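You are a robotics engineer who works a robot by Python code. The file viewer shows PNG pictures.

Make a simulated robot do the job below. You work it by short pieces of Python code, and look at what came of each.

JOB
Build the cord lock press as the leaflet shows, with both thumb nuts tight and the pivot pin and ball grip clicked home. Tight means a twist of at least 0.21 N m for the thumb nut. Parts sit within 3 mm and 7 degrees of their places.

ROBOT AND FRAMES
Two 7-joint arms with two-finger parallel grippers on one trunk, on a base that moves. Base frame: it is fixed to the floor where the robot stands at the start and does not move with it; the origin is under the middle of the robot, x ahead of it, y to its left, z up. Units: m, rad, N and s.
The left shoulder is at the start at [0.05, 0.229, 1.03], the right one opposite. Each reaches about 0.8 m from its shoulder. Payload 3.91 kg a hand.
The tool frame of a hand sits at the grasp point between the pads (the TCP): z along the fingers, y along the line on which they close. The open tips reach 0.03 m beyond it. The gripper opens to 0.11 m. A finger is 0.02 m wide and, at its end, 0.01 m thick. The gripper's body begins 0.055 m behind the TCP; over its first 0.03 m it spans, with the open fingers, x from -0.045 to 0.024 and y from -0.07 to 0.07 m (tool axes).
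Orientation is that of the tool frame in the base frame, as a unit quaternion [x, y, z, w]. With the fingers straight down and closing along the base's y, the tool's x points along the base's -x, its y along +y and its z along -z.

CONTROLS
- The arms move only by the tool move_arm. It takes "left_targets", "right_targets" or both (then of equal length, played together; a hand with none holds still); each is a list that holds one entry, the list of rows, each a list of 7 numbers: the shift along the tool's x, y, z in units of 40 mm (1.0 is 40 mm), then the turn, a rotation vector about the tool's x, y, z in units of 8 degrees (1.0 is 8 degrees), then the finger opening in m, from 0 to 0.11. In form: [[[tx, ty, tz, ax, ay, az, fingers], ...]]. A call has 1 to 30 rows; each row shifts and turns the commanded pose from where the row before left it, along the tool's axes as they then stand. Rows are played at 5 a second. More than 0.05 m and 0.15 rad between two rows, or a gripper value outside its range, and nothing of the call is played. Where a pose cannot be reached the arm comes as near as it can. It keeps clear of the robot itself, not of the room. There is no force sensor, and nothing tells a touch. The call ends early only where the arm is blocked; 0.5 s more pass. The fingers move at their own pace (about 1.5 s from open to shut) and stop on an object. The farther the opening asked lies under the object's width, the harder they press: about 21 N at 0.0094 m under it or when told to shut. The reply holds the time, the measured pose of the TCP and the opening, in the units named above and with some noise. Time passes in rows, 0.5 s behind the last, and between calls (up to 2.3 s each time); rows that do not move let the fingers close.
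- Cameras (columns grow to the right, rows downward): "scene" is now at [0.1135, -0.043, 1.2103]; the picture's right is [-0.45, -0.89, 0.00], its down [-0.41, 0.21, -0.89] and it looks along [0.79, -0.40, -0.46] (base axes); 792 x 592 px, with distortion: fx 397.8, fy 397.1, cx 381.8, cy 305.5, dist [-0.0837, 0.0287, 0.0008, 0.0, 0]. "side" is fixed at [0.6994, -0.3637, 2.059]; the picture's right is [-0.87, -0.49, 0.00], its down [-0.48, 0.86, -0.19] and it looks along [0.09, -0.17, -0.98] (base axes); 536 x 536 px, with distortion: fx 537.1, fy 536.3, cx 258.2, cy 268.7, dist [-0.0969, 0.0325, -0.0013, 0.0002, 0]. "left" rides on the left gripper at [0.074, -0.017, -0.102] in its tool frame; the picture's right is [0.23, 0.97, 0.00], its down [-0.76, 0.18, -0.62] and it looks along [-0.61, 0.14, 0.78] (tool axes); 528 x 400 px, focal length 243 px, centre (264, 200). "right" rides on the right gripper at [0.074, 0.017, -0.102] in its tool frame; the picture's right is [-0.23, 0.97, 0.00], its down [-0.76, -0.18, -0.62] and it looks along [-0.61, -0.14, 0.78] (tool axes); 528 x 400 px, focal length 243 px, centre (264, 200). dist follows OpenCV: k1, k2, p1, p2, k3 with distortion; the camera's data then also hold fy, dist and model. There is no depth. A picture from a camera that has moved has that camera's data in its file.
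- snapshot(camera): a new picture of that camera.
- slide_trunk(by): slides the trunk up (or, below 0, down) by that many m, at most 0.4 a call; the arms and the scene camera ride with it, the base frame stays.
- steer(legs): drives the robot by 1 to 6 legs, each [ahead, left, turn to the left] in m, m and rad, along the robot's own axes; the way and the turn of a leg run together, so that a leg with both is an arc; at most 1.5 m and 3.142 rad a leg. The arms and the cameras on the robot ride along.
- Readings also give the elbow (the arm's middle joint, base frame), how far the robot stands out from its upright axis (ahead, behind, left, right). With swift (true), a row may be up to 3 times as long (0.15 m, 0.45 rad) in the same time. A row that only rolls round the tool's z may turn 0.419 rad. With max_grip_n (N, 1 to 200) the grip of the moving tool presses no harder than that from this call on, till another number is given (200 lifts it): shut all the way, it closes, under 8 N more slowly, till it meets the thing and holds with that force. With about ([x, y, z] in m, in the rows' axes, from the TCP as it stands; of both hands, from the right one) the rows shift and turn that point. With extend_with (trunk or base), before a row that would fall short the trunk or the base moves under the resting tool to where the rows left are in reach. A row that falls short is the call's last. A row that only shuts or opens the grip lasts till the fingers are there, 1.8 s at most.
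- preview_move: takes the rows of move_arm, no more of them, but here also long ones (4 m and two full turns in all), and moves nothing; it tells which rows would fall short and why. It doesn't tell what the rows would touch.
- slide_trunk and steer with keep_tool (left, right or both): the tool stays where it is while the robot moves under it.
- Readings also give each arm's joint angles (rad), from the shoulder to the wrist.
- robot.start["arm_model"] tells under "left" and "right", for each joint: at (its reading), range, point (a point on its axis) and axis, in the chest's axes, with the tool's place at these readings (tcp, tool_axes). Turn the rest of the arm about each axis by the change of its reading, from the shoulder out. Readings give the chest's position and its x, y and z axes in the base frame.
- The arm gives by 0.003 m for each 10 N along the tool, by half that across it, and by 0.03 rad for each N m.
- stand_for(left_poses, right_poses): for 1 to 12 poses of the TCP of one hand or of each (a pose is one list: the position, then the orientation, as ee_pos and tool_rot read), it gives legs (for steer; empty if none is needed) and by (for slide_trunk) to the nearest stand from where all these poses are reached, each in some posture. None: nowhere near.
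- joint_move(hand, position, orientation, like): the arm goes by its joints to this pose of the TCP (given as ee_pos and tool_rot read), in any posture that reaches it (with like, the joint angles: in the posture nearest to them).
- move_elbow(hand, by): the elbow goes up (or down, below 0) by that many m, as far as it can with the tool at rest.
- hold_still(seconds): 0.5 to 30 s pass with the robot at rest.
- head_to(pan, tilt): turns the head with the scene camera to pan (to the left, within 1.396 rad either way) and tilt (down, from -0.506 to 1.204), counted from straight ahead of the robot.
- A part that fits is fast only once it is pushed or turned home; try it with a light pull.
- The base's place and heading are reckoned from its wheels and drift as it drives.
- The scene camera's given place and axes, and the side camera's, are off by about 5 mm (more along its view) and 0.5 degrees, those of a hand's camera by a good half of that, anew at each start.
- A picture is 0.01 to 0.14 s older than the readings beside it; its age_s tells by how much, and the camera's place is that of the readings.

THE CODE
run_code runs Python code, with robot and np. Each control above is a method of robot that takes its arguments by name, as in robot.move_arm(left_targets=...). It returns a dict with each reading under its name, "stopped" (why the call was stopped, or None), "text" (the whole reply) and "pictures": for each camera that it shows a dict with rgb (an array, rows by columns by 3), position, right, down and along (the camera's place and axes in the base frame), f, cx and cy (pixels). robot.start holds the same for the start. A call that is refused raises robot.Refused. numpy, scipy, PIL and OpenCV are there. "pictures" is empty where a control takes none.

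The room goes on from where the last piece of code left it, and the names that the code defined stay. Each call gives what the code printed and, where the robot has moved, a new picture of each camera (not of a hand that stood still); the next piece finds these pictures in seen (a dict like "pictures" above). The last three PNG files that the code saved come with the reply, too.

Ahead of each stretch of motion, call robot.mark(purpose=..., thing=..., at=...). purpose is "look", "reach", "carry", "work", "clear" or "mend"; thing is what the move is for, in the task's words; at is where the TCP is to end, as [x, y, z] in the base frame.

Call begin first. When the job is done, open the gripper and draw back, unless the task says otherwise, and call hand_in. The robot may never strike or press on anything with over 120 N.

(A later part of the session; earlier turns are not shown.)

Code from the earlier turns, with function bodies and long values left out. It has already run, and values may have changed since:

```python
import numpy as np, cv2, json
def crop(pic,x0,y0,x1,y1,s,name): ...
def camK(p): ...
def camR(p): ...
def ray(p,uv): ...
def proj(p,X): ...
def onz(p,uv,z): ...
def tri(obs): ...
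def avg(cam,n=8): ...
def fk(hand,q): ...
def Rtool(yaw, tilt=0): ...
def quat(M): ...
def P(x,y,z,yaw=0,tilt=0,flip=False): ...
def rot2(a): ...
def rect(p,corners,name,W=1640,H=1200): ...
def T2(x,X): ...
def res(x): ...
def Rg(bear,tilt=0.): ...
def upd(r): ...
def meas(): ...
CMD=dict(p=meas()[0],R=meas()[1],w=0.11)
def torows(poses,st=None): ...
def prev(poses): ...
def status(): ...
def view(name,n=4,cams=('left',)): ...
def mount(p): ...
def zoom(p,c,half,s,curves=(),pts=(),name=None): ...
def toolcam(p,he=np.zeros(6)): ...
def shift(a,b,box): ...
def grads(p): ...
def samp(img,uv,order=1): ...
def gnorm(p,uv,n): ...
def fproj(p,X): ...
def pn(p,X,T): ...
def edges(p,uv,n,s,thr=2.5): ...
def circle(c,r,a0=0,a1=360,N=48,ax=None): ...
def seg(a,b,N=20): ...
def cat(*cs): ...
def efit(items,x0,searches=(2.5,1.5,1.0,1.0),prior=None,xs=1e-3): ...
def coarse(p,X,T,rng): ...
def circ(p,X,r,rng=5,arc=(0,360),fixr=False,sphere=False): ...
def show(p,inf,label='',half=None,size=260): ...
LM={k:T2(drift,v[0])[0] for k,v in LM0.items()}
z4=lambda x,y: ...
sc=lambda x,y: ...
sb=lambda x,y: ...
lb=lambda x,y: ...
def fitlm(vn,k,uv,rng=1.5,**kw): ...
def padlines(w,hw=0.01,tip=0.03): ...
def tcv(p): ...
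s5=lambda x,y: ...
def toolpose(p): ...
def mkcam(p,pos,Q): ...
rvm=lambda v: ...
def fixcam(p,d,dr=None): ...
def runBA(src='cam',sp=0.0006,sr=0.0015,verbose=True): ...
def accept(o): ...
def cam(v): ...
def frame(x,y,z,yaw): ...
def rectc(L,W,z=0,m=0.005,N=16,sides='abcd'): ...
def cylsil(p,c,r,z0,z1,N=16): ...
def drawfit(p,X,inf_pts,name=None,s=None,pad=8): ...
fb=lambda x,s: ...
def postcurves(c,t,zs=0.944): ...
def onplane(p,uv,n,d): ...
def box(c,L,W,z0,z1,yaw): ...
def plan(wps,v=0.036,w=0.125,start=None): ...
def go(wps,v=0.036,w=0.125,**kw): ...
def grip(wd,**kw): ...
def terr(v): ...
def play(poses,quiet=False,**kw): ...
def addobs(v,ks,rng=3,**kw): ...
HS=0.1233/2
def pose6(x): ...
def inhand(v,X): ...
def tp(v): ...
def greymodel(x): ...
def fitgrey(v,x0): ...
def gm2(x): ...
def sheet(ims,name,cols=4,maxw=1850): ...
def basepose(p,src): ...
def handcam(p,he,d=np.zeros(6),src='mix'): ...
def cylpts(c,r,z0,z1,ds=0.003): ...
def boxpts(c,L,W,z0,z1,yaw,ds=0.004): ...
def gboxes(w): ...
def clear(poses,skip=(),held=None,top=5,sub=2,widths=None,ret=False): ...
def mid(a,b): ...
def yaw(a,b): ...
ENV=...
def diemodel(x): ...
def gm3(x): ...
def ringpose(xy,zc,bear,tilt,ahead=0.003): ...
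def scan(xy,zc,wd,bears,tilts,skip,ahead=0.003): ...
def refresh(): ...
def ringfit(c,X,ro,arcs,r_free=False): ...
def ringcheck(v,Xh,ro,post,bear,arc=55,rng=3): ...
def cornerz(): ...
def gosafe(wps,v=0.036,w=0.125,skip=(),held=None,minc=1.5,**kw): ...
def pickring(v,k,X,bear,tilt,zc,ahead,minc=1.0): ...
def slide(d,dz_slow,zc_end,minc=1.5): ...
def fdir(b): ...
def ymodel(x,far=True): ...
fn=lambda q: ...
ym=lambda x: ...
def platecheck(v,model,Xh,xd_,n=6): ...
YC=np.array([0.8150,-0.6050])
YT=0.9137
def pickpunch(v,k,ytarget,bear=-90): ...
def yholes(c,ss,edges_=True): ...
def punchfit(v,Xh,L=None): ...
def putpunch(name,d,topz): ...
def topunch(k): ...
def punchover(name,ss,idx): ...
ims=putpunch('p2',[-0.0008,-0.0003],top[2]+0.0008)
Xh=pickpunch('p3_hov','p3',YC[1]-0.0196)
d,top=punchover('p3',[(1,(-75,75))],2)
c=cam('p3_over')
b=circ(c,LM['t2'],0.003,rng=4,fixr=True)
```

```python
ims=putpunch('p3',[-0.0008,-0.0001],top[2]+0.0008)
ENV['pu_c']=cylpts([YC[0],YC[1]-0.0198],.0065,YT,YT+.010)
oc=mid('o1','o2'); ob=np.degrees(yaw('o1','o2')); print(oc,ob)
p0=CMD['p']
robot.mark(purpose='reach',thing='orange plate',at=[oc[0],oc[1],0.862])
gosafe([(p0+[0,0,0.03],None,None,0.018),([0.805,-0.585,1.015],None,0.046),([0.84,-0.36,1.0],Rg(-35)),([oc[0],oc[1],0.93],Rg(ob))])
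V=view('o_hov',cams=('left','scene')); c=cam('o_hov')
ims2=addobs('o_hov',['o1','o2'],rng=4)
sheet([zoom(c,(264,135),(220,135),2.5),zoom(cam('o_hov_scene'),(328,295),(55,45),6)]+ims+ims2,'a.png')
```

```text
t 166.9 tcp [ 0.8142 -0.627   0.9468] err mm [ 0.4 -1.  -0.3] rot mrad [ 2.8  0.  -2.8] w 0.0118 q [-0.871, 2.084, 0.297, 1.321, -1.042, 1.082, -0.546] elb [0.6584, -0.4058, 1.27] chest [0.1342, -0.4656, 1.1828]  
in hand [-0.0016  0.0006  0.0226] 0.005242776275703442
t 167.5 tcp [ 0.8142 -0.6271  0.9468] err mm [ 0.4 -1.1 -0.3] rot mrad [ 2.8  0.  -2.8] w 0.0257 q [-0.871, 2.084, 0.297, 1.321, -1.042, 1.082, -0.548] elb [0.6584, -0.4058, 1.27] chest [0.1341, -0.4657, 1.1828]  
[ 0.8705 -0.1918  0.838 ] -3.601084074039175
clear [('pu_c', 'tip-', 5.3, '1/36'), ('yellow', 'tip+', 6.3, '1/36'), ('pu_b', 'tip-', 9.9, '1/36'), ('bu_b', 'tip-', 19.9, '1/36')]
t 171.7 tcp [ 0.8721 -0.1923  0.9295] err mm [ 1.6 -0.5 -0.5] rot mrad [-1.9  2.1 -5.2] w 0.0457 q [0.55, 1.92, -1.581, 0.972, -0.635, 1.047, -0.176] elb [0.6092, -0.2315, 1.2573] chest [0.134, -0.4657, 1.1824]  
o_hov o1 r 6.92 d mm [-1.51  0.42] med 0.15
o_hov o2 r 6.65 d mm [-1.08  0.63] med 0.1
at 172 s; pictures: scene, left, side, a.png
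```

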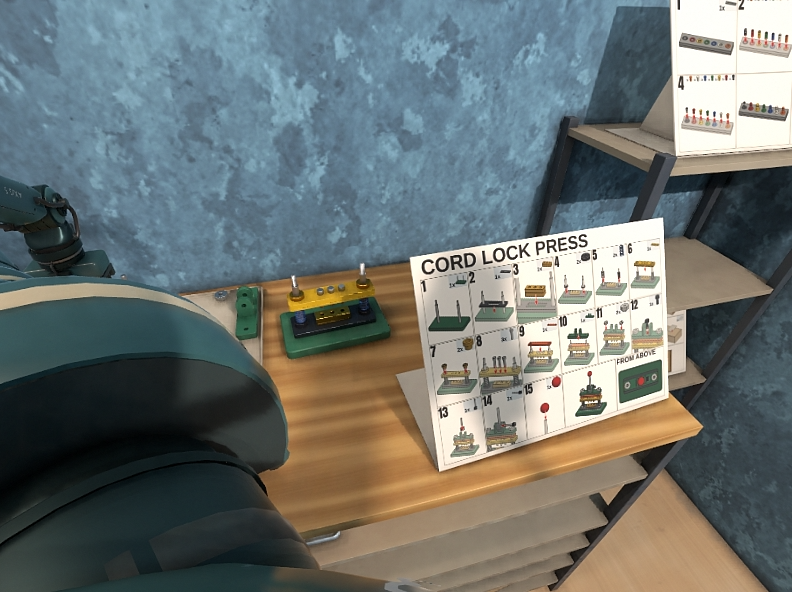

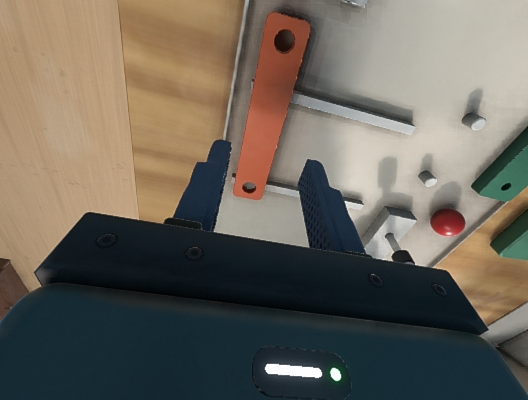

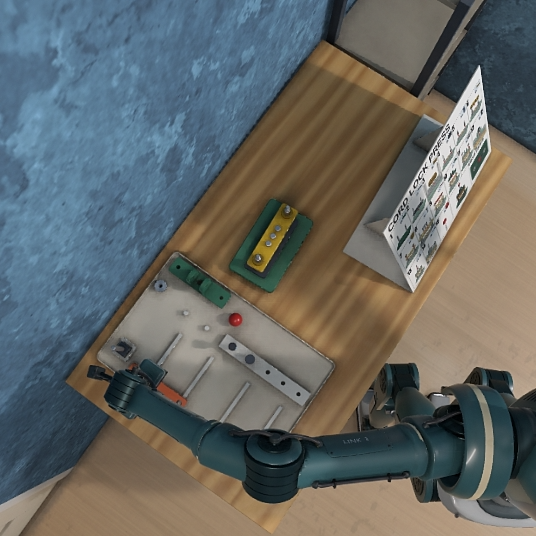

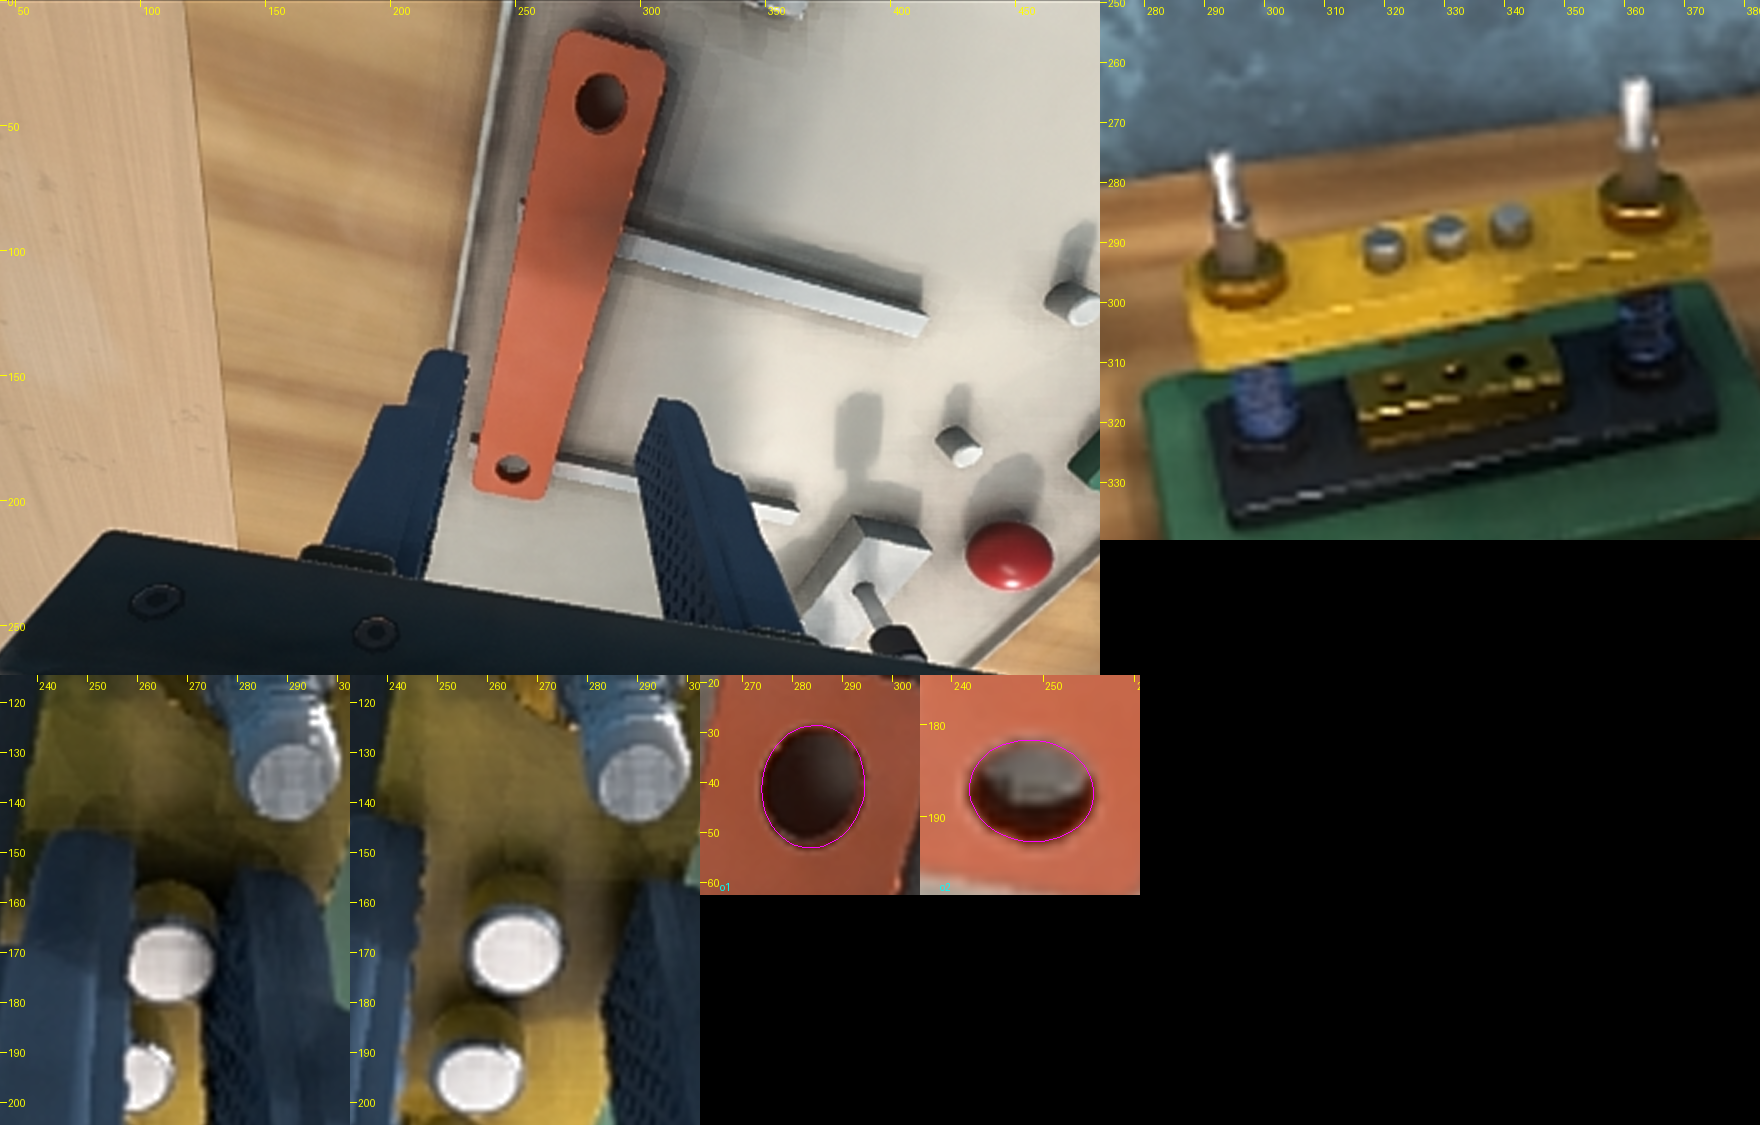

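```python
accept(runBA('mix',sp=0.0007,sr=0.002,verbose=False)); refresh(); c=cam('o_hov')
def omodel(x,far=True):
    L,W,rb=x[6:9]
    cs_=[seg([0.016,s*W/2,0],[0.066,s*W/2,0],20) for s in(1,-1)]+[seg([-0.05,s*W/2,0],[-0.018,s*W/2,0],12) for s in(1,-1)]+[seg([L/2,-0.008,0],[L/2,0.008,0],10),circle([HS,0,0],rb)]
    if far: cs_+=[circle([-HS,0,0],rb),seg([-L/2,-0.008,0],[-L/2,0.008,0],10)]
    return pose6(x)(cat(*cs_))
oc=mid('o1','o2')
x,inf=efit([(c,omodel)],[*oc,yaw('o1','o2'),0,0,0.150,0.029,0.0069],(2.5,1.5,1,1),prior=lambda x:np.r_[x[4:6]*1e3]); print(x,np.degrees(x[3]),inf['med']); xo=x
im0=drawfit(c,omodel(x)[0],inf['pts'][0],s=3)
assert inf['med']<0.3
ENV['orange']=boxpts(x[:2],x[6],x[7],.830,x[2],x[3])
off=tp('o_hov')[0]-CMD['p']; print(off); ob=np.degrees(x[3])
tgt=np.array([x[0],x[1],0.8620])-off*[1,1,0.5]
gosafe([(tgt+[0,0,0.02],Rg(ob),0.040),(tgt,None,None,0.01)],v=0.025,minc=0.5)
grip(0.0); del ENV['orange']
V=view('o_closed',n=3); c=cam('o_closed')
om=lambda x: omodel(x,False)
x,inf=efit([(c,om)],xo,(3,2,1,1),prior=lambda x:np.r_[(x[6:]-xo[6:])*1e4,x[4:6]*100]); Xh=inhand('o_closed',x[:3]); print(x[:6],Xh,inf['med'])
assert inf['med']<0.4
Qh=Rg(-90.0); ph=np.array([0.8146,-0.6042,0.955])-Qh@Xh
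robot.mark(purpose='carry',thing='orange plate',at=(ph-[0,0,0.024]).tolist())
p0=CMD['p']
gosafe([(p0+[-0.003,0,0.075],None,None,0.028),([0.835,-0.42,1.018],Rg(-50)),(ph+[0,0,0.027],Qh),(ph,None,None,0.009)],held=([-.076,-.015,.023],[.076,.015,.032]),skip=[('post1','held'),('post2','held'),('rails','held'),('rim','held')])
V=view('o_stud',cams=('left','scene')); x,H,b,ims=platecheck('o_stud',om,Xh,xo)
sheet([im0]+ims+[zoom(cam('o_stud_scene'),(328,280),(55,35),7)],'a.png')
```

```text
[ 0.8705 -0.1915  0.8385 -0.0631  0.     -0.0001  0.1506  0.0297  0.0068] -3.6180565123924024 0.1839426007646761
[ 0.0019 -0.0013 -0.0002]
clear [('rim', 'tip-', 1.1, '12/12'), ('orange', 'tip+', 4.0, '9/12'), ('floor', 'tip+', 10.1, '12/12'), ('rails', 'tip+', 15.1, '12/12')]
t 173.3 tcp [ 0.8715 -0.1917  0.862 ] err mm [ 2.8 -1.5 -0.1] rot mrad [-2.   0.1 -4.9] w 0.0398 q [0.592, 1.775, -1.759, 0.887, -0.511, 0.937, -0.246] elb [0.6251, -0.2453, 1.2166] chest [0.1341, -0.4656, 1.1824]  
t 173.8 tcp [ 0.8715 -0.1917  0.862 ] err mm [ 2.8 -1.5 -0.1] rot mrad [-2.   0.1 -4.9] w 0.0297 q [0.592, 1.775, -1.759, 0.887, -0.511, 0.937, -0.246] elb [0.6251, -0.2453, 1.2166] chest [0.1341, -0.4656, 1.1824]  
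[ 0.87   -0.192   0.8358 -0.0574 -0.0005  0.0014] [0.0003 0.0003 0.026 ] 0.27756570917983037
clear [('rim', 'tip-', 7.9, '1/40'), ('floor', 'tip+', 16.1, '1/40'), ('rails', 'tip+', 16.7, '1/40'), ('lever', 'held', 17.4, '1/40')]
t 178.1 tcp [ 0.8153 -0.6061  0.9799] err mm [ 0.4 -2.2 -1.1] rot mrad [ 2.8  0.  -5.7] w 0.0297 q [-0.686, 2.002, 0.253, 1.381, -1.129, 1.196, -0.538] elb [0.6546, -0.37, 1.272] chest [0.1341, -0.4643, 1.1802]  
plate [ 0.8146 -0.6049  0.9555 -1.5678  0.0162 -0.0263] -89.83 inhand [0.0001 0.0006 0.0246] 0.19
holes [ 0.8145 -0.5433  0.9538] [ 0.8148 -0.6665  0.9571] t2 [ 0.8147 -0.6669  0.9627] 0.16 corr mm [-0.1056 -0.3599]
at 178 s; pictures: scene, left, side, a.png
```

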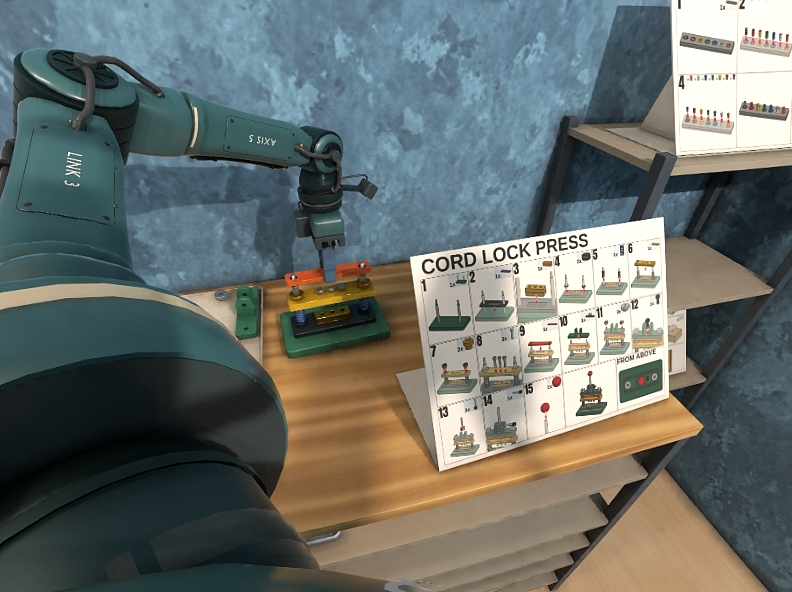

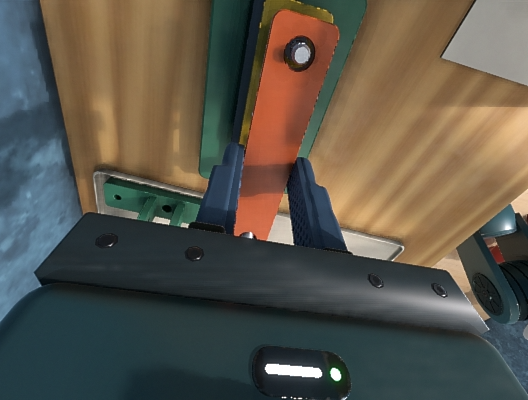

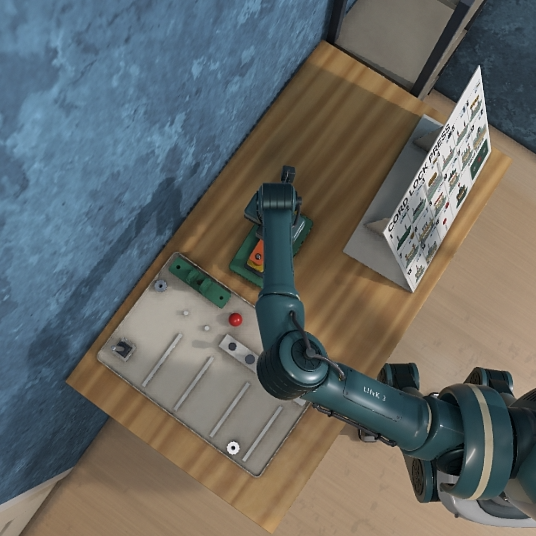

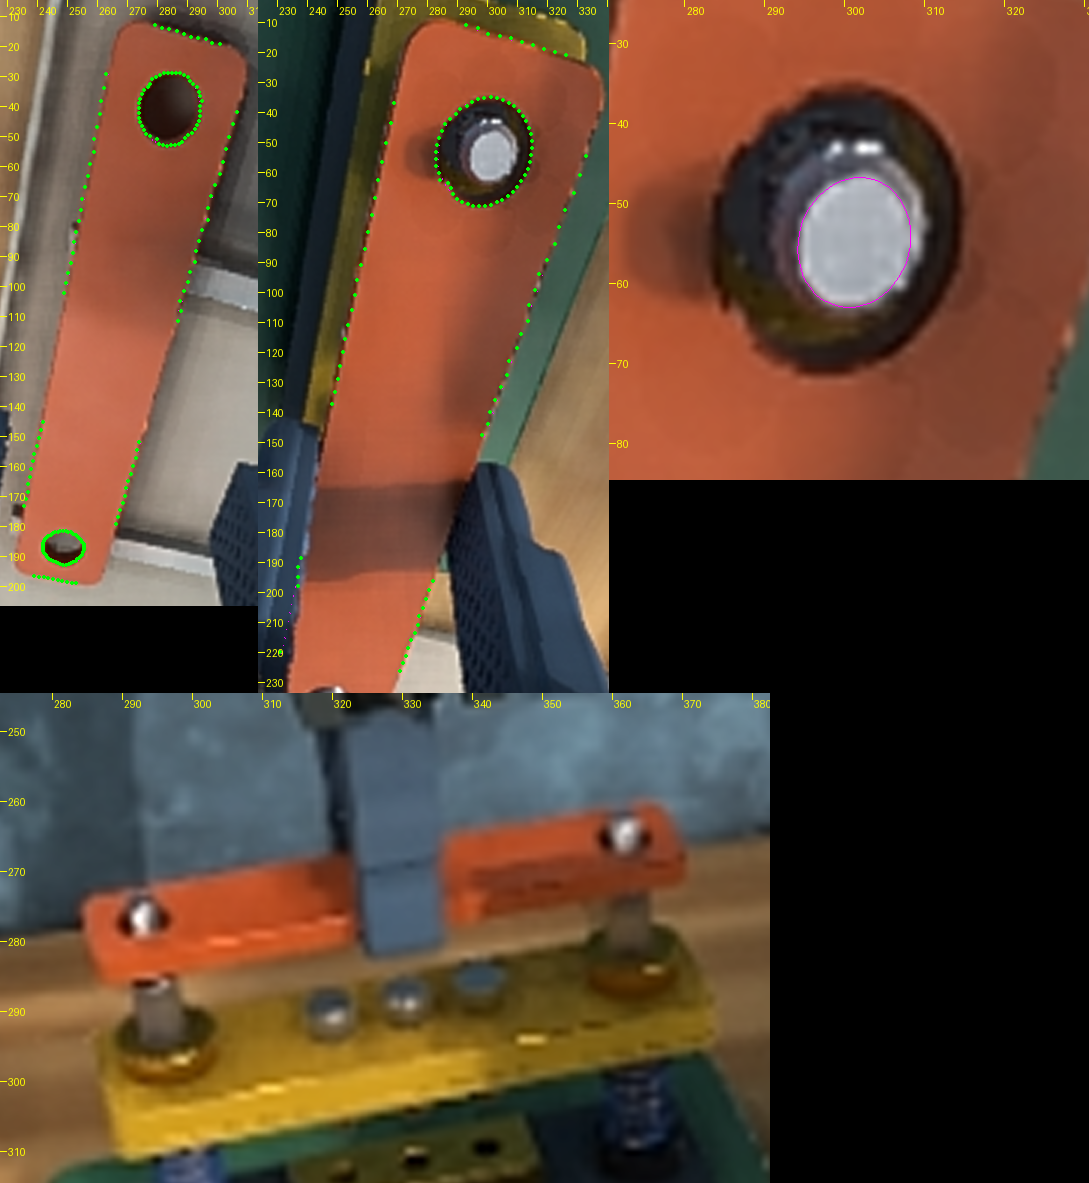

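```python
p=CMD['p']+[-0.0001,-0.0003,0]
go([(p-[0,0,0.003],Rg(-90.15),None,0.003),(p-[0,0,0.014],None,None,0.005),(p-[0,0,0.0238],None,None,0.004)])
V=view('o_low',n=3); x,H,b,ims=platecheck('o_low',om,Xh,xo,n=8)
grip(0.046)
V=view('o_rel',n=3,cams=('left','scene')); x,H,b,ims2=platecheck('o_rel',om,Xh,xo,n=8)
sheet(ims2+[zoom(cam('o_rel_scene'),(328,290),(55,35),9)],'a.png')
# bracket geometry from earlier pictures
brc=mid('b1','b2'); by=yaw('b1','b2'); print(brc,np.degrees(by))
ims=[]
for v,hw,s in [('w2',(75,75),4),('r1_hov',(55,80),4),('r2_hov',(90,60),4),('r2_stud',(80,45),4),('b2_rel',(80,50),4),('y_stud',(55,30),6),('p1_over',(70,35),5),('w1_scene',(22,32),9),('S0',(28,25),9)]:
    c=cam(v); ims.append(zoom(c,fproj(c,brc+[0,0,0.015])[0],hw,s))
sheet(ims,'b.png',4)
```

```text
t 179.9 tcp [ 0.8151 -0.6058  0.9562] err mm [ 0.3 -1.6 -1. ] rot mrad [ 2.8 -0.  -3. ] w 0.0297 q [-0.757, 2.004, 0.262, 1.377, -1.122, 1.134, -0.541] elb [0.6588, -0.3773, 1.2639] chest [0.1341, -0.4643, 1.1802]  
plate [ 0.8145 -0.6054  0.9307 -1.5621 -0.0495 -0.0393] -89.5 inhand [0.0004 0.0005 0.0252] 0.3
holes [ 0.8139 -0.5438  0.9283] [ 0.8151 -0.667   0.9332] t2 [ 0.8145 -0.6671  0.9627] 0.25 corr mm [-0.5837 -0.0416]
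t 180.5 tcp [ 0.8153 -0.6061  0.9565] err mm [ 0.5 -1.9 -0.7] rot mrad [ 2.8 -0.  -3. ] w 0.0457 q [-0.761, 2.005, 0.264, 1.374, -1.121, 1.134, -0.543] elb [0.6585, -0.3809, 1.2654] chest [0.1338, -0.4641, 1.1802]  
plate [ 0.8151 -0.6054  0.9325 -1.5714 -0.0526 -0.    ] -90.03 inhand [ 0.0001 -0.      0.0235] 0.29
holes [ 0.8151 -0.5437  0.9325] [ 0.8151 -0.667   0.9325] t2 [ 0.8145 -0.667   0.9627] 0.14 corr mm [-0.6215 -0.0102]
[ 0.9128 -0.4436  0.8359] -4.7967413178821126
at 181 s; pictures: scene, left, side, a.png, b.png
```

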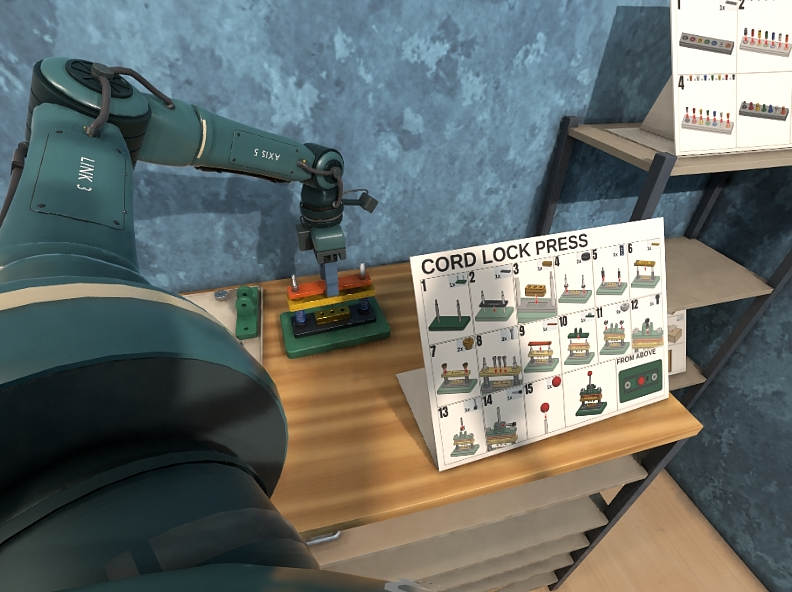

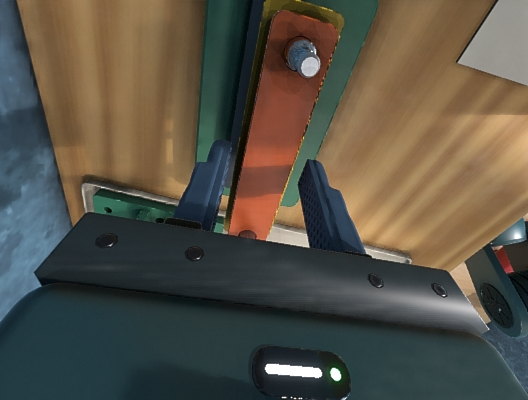

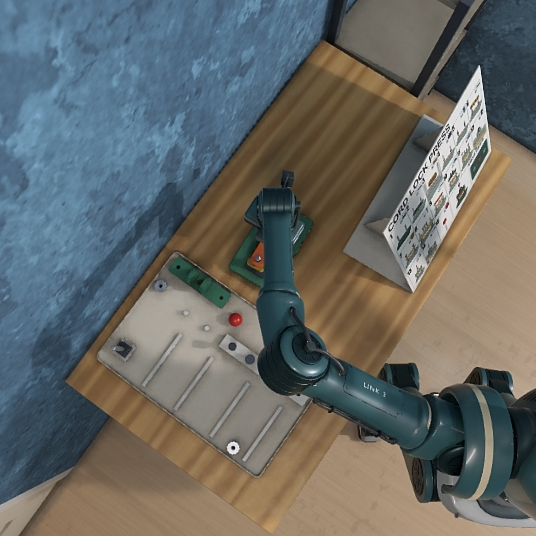

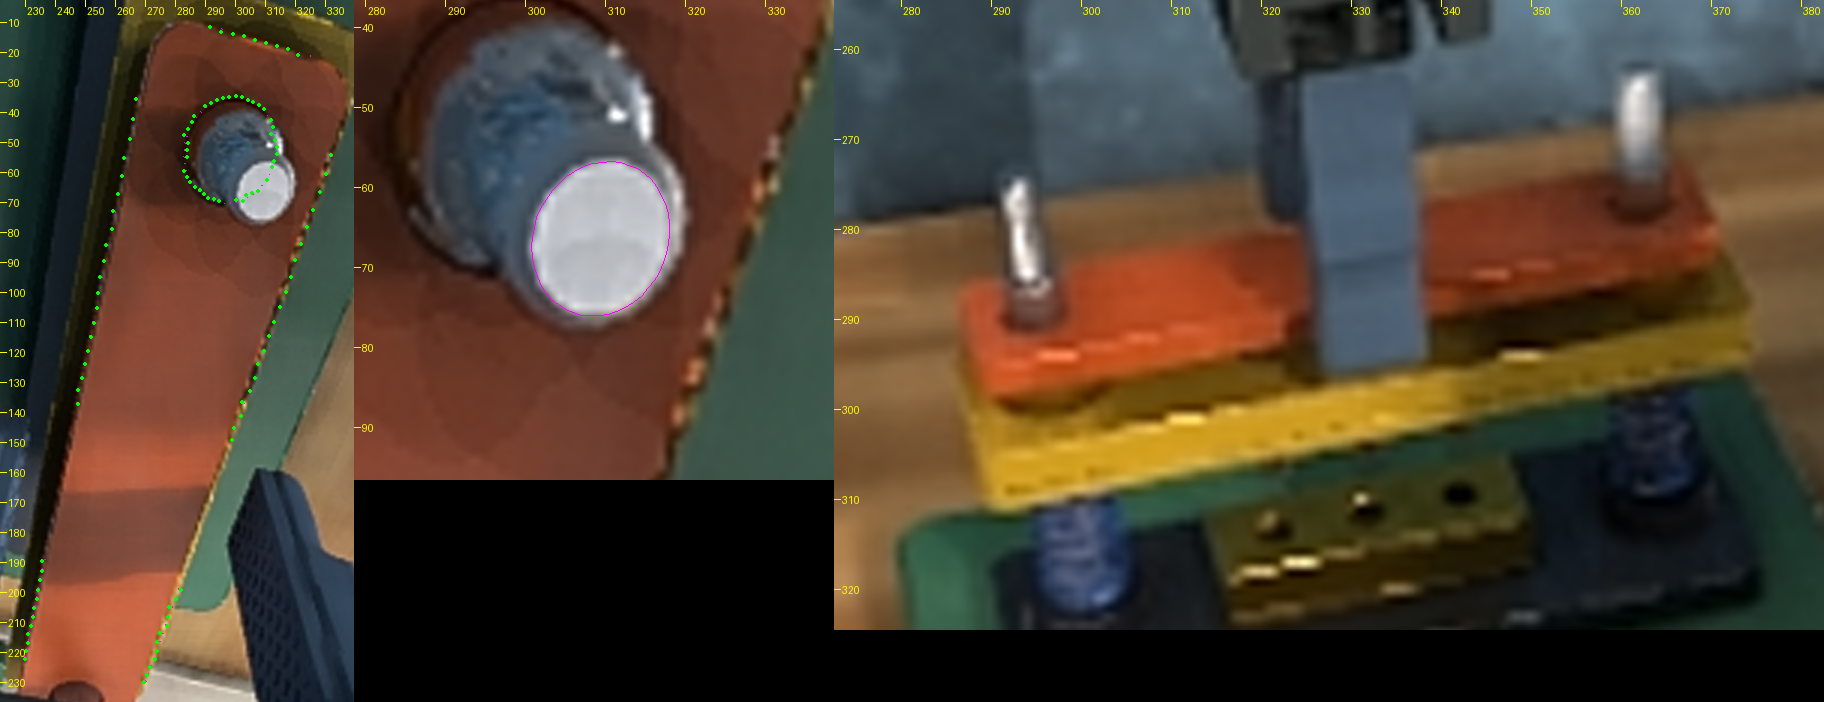

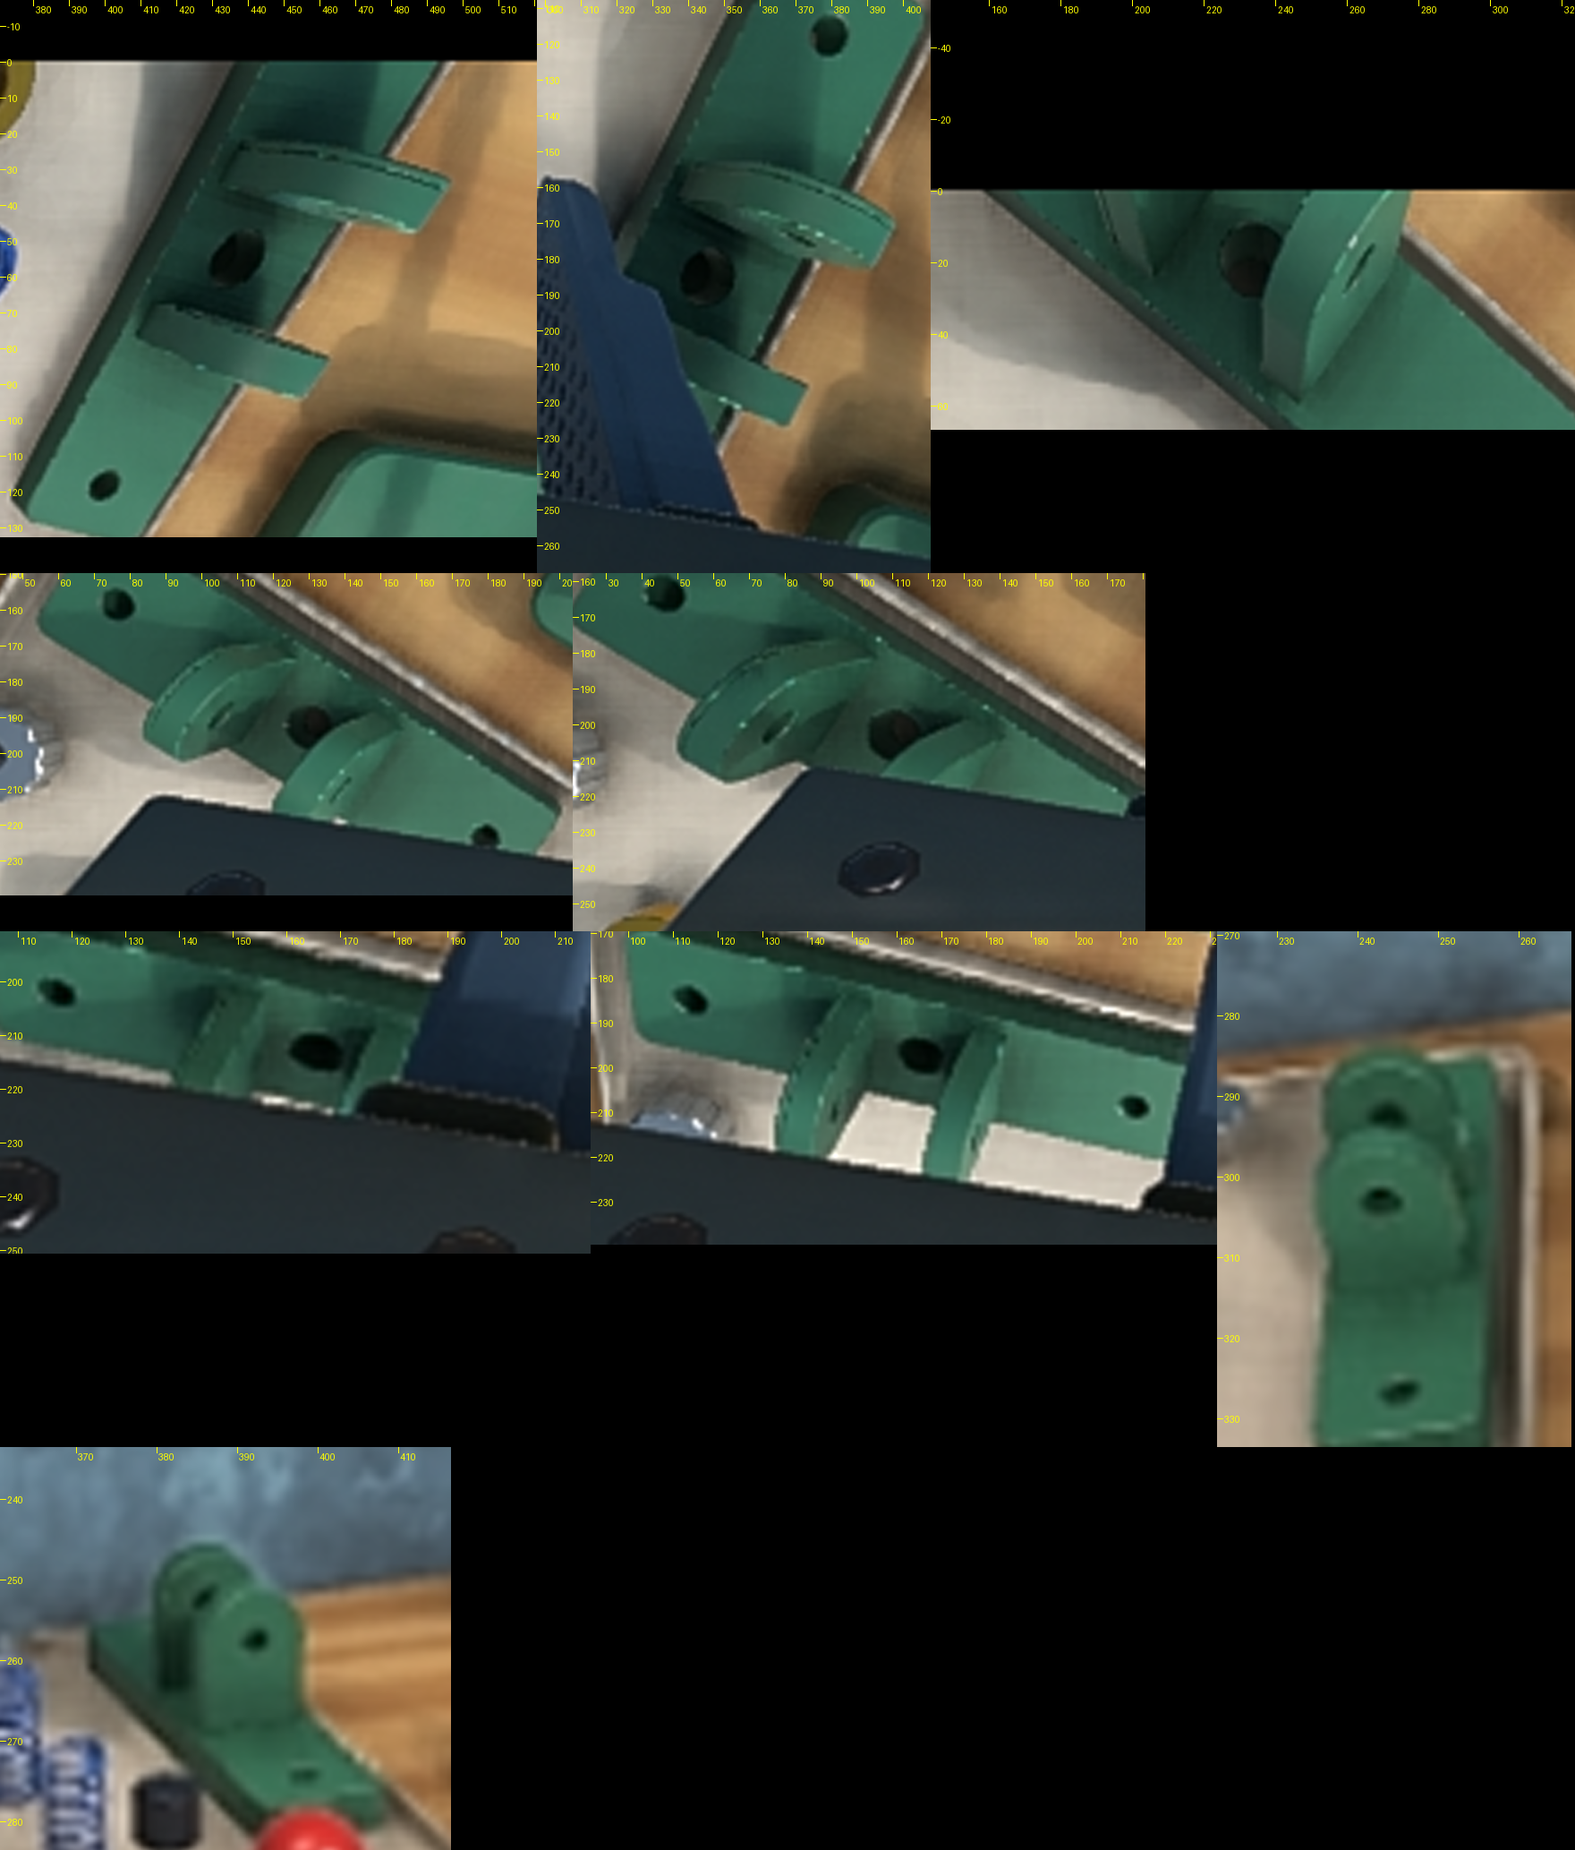

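```python
ENV['orange']=boxpts([0.815,-0.605],.151,.030,0.923,0.932,np.pi/2)
def earcurve(xf,e,h,full=True):
    a=np.radians(np.linspace(0,180,25)); P_=np.c_[np.full(25,xf),e*np.cos(a),h+e*np.sin(a)]
    return np.vstack([[xf,e,0],P_,[xf,-e,0]]) if full else P_
def brwire(pose,g,t,e,h,rh=0.0042,L=0.158,W=0.035,T=0.012):
    Qz=rvm([0,0,pose[3]]); out=[]
    for s in(1,-1):
        for xf in(g,g+t):
            out.append(earcurve(s*xf,e,h)); out.append(circle([s*xf,0,h],rh,0,367.5,49,ax=(np.array([0,1.,0]),np.array([0,0,1.])))[0])
    out+=box([0,0],L,W,-T,0,0)
    return [o_@Qz.T+pose[:3] for o_ in out]
EY,EZ=np.array([0,1.,0]),np.array([0,0,1.])
def holec(pose,xf,h,r,dy=0): return frame(*pose[:4])(circle([xf,dy,h],r,N=28,ax=(EY,EZ)))
def arcc(pose,xf,e,h,a0,a1): return frame(*pose[:4])(circle([xf,0,h],e,a0,a1,N=24,ax=(EY,EZ)))
bp=np.r_[brc,by]
ims=[]
for v,hw,s in [('w2',(60,55),5),('r1_hov',(45,50),5),('r2_hov',(60,40),5),('r2_stud',(50,35),6),('b2_rel',(55,35),6),('p1_over',(40,25),7),('w1_scene',(16,22),12),('S0',(18,20),12)]:
    c=cam(v); ims.append(zoom(c,fproj(c,brc+[0,0,0.022])[0],hw,s,[fproj(c,w_) for w_ in brwire(bp,0.0135,0.009,0.015,0.030)]))
sheet(ims,'a.png',4)
```

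```text
at 181 s; pictures: a.png
```

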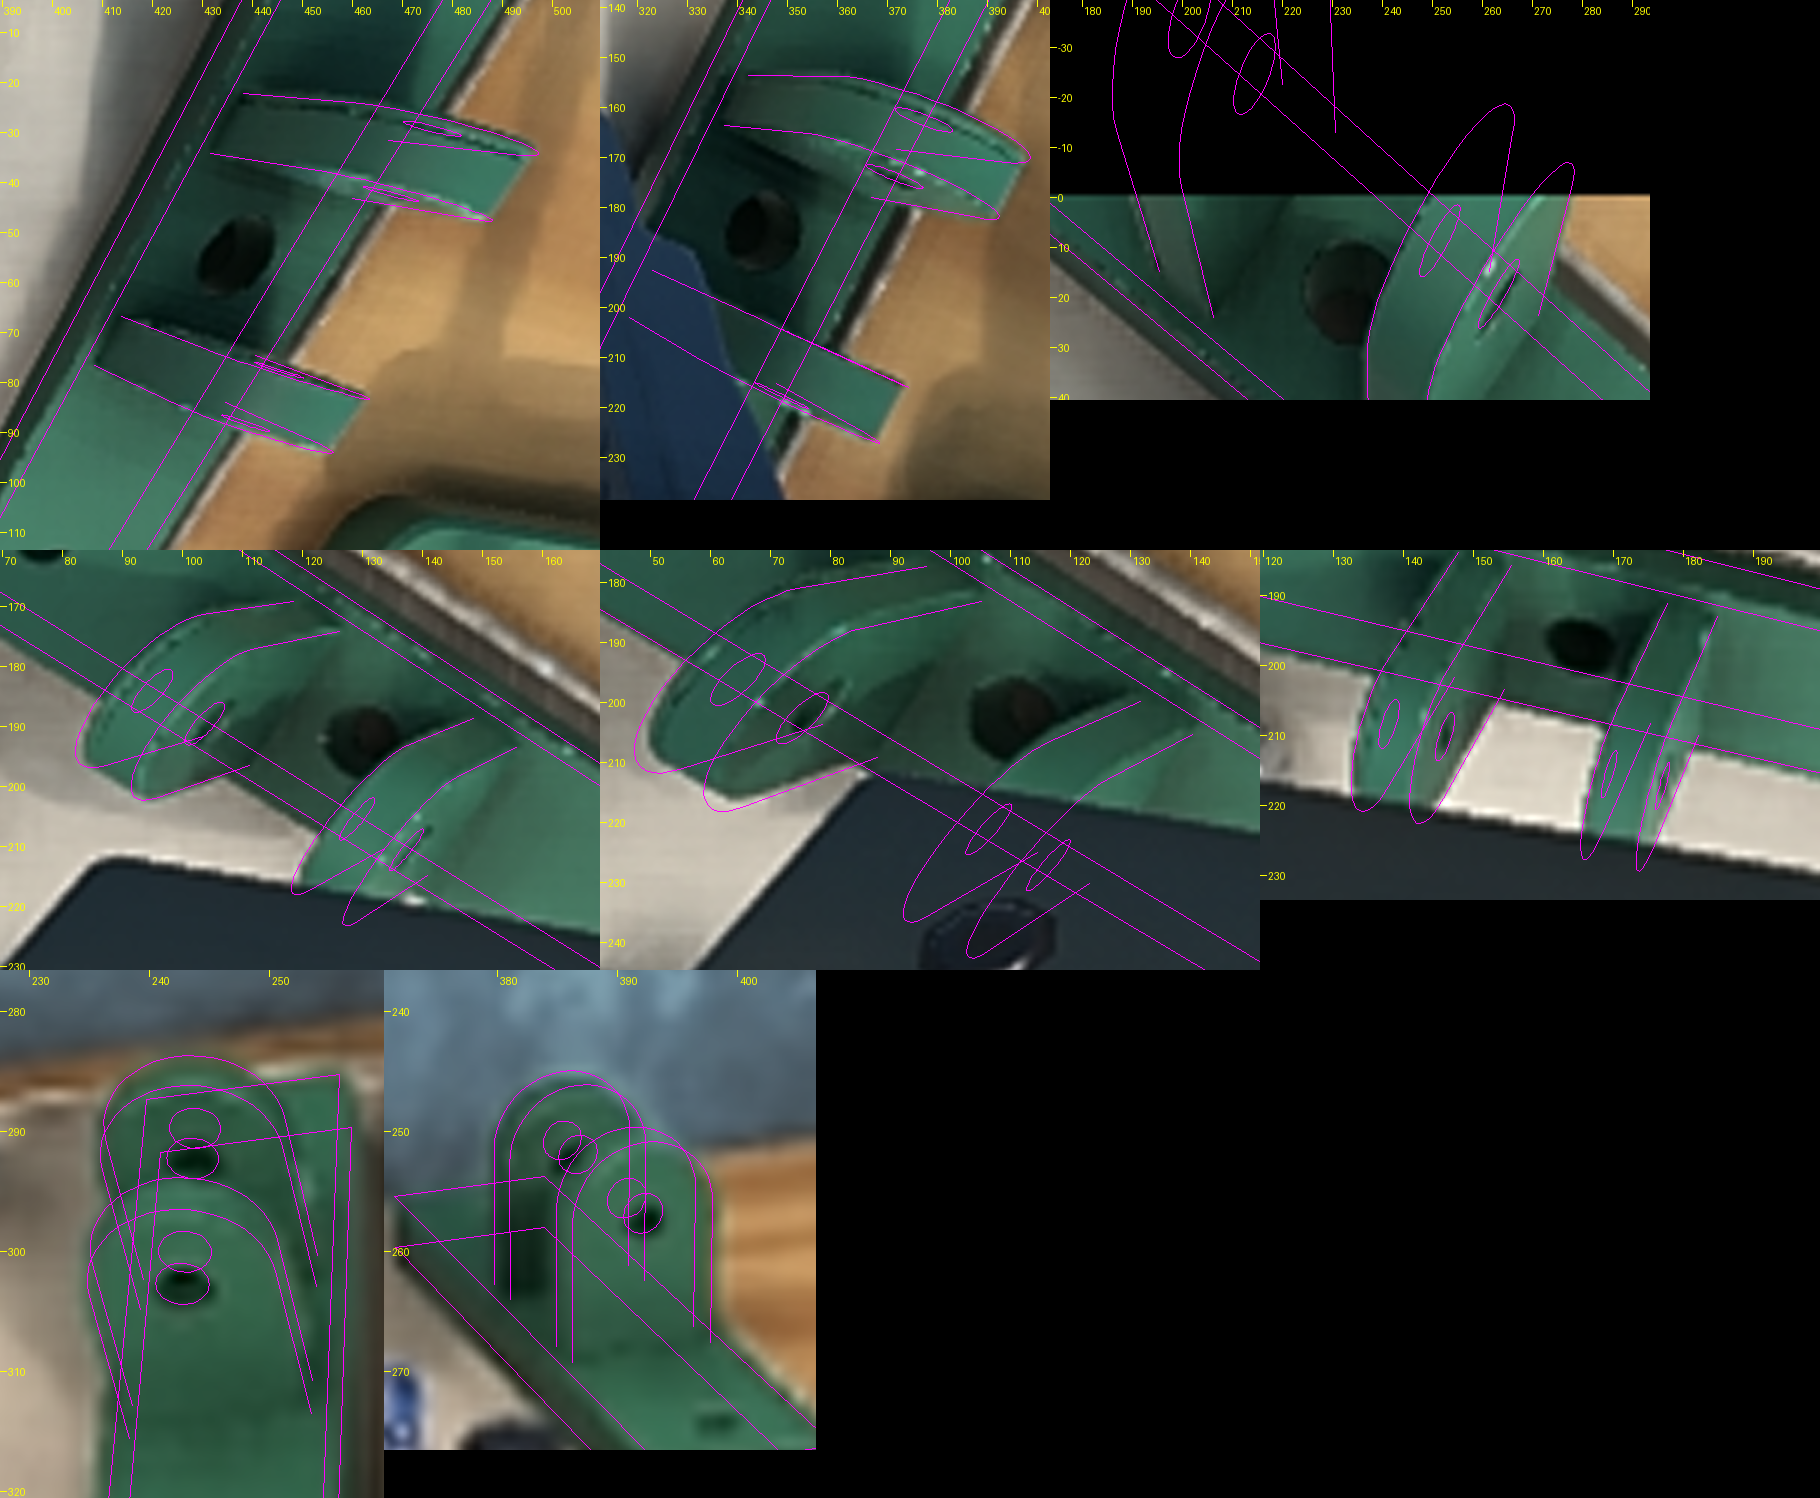

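```python
def brpts(pose):
    Qz=rvm([0,0,pose[3]]); out=[boxpts([0,0],.158,.036,-.012,0,0)]
    for s in(1,-1):
        for xf in(0.0135,0.018,0.0225):
            for k in (1,0.66,0.33):
                E=earcurve(s*xf,0.0155*k,0.029,False); out.append(E)
            for y in np.linspace(-0.0155,0.0155,9): out.append(seg([s*xf,y,0],[s*xf,y,0.029],9)[0])
    return np.vstack(out)@Qz.T+pose[:3]
ENV['bracket']=brpts(bp)
bb=np.degrees(by)-90
p0=CMD['p']
robot.mark(purpose='reach',thing='green bracket',at=[brc[0],brc[1],0.882])
gosafe([(p0+[0,0,0.032],None,None,0.018),([0.85,-0.555,1.012],None,0.064),([brc[0]-0.004,brc[1]-0.008,0.965],Rg(bb)),([brc[0],brc[1],0.925],)])
V=view('k_hov',cams=('left','scene')); c=cam('k_hov')
ims=addobs('k_hov',['b1','b2'],rng=4)
sheet([zoom(c,(264,135),(220,135),3,[fproj(c,w_) for w_ in brwire(bp,0.0135,0.009,0.0155,0.029)]),zoom(cam('k_hov_scene'),(328,295),(55,45),4.5)]+ims,'a.png')
```

```text
clear [('orange', 'tip-', 7.8, '1/20'), ('bracket', 'tip-', 17.4, '20/20'), ('yellow', 'tip-', 17.4, '1/20'), ('post1', 'tip+', 17.7, '9/20')]
t 183.0 tcp [ 0.9124 -0.4455  0.9249] err mm [-0.4 -1.9 -0.1] rot mrad [0.  0.  0.3] w 0.0639 q [-0.705, 1.754, 0.161, 0.984, -1.124, 1.206, -1.134] elb [0.6567, -0.3187, 1.2147] chest [0.1338, -0.4641, 1.1802]  
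k_hov b1 r 4.39 d mm [ 1.03 -0.19] med 0.11
k_hov b2 r 4.42 d mm [ 0.82 -0.12] med 0.09
at 183 s; pictures: scene, left, side, a.png
```

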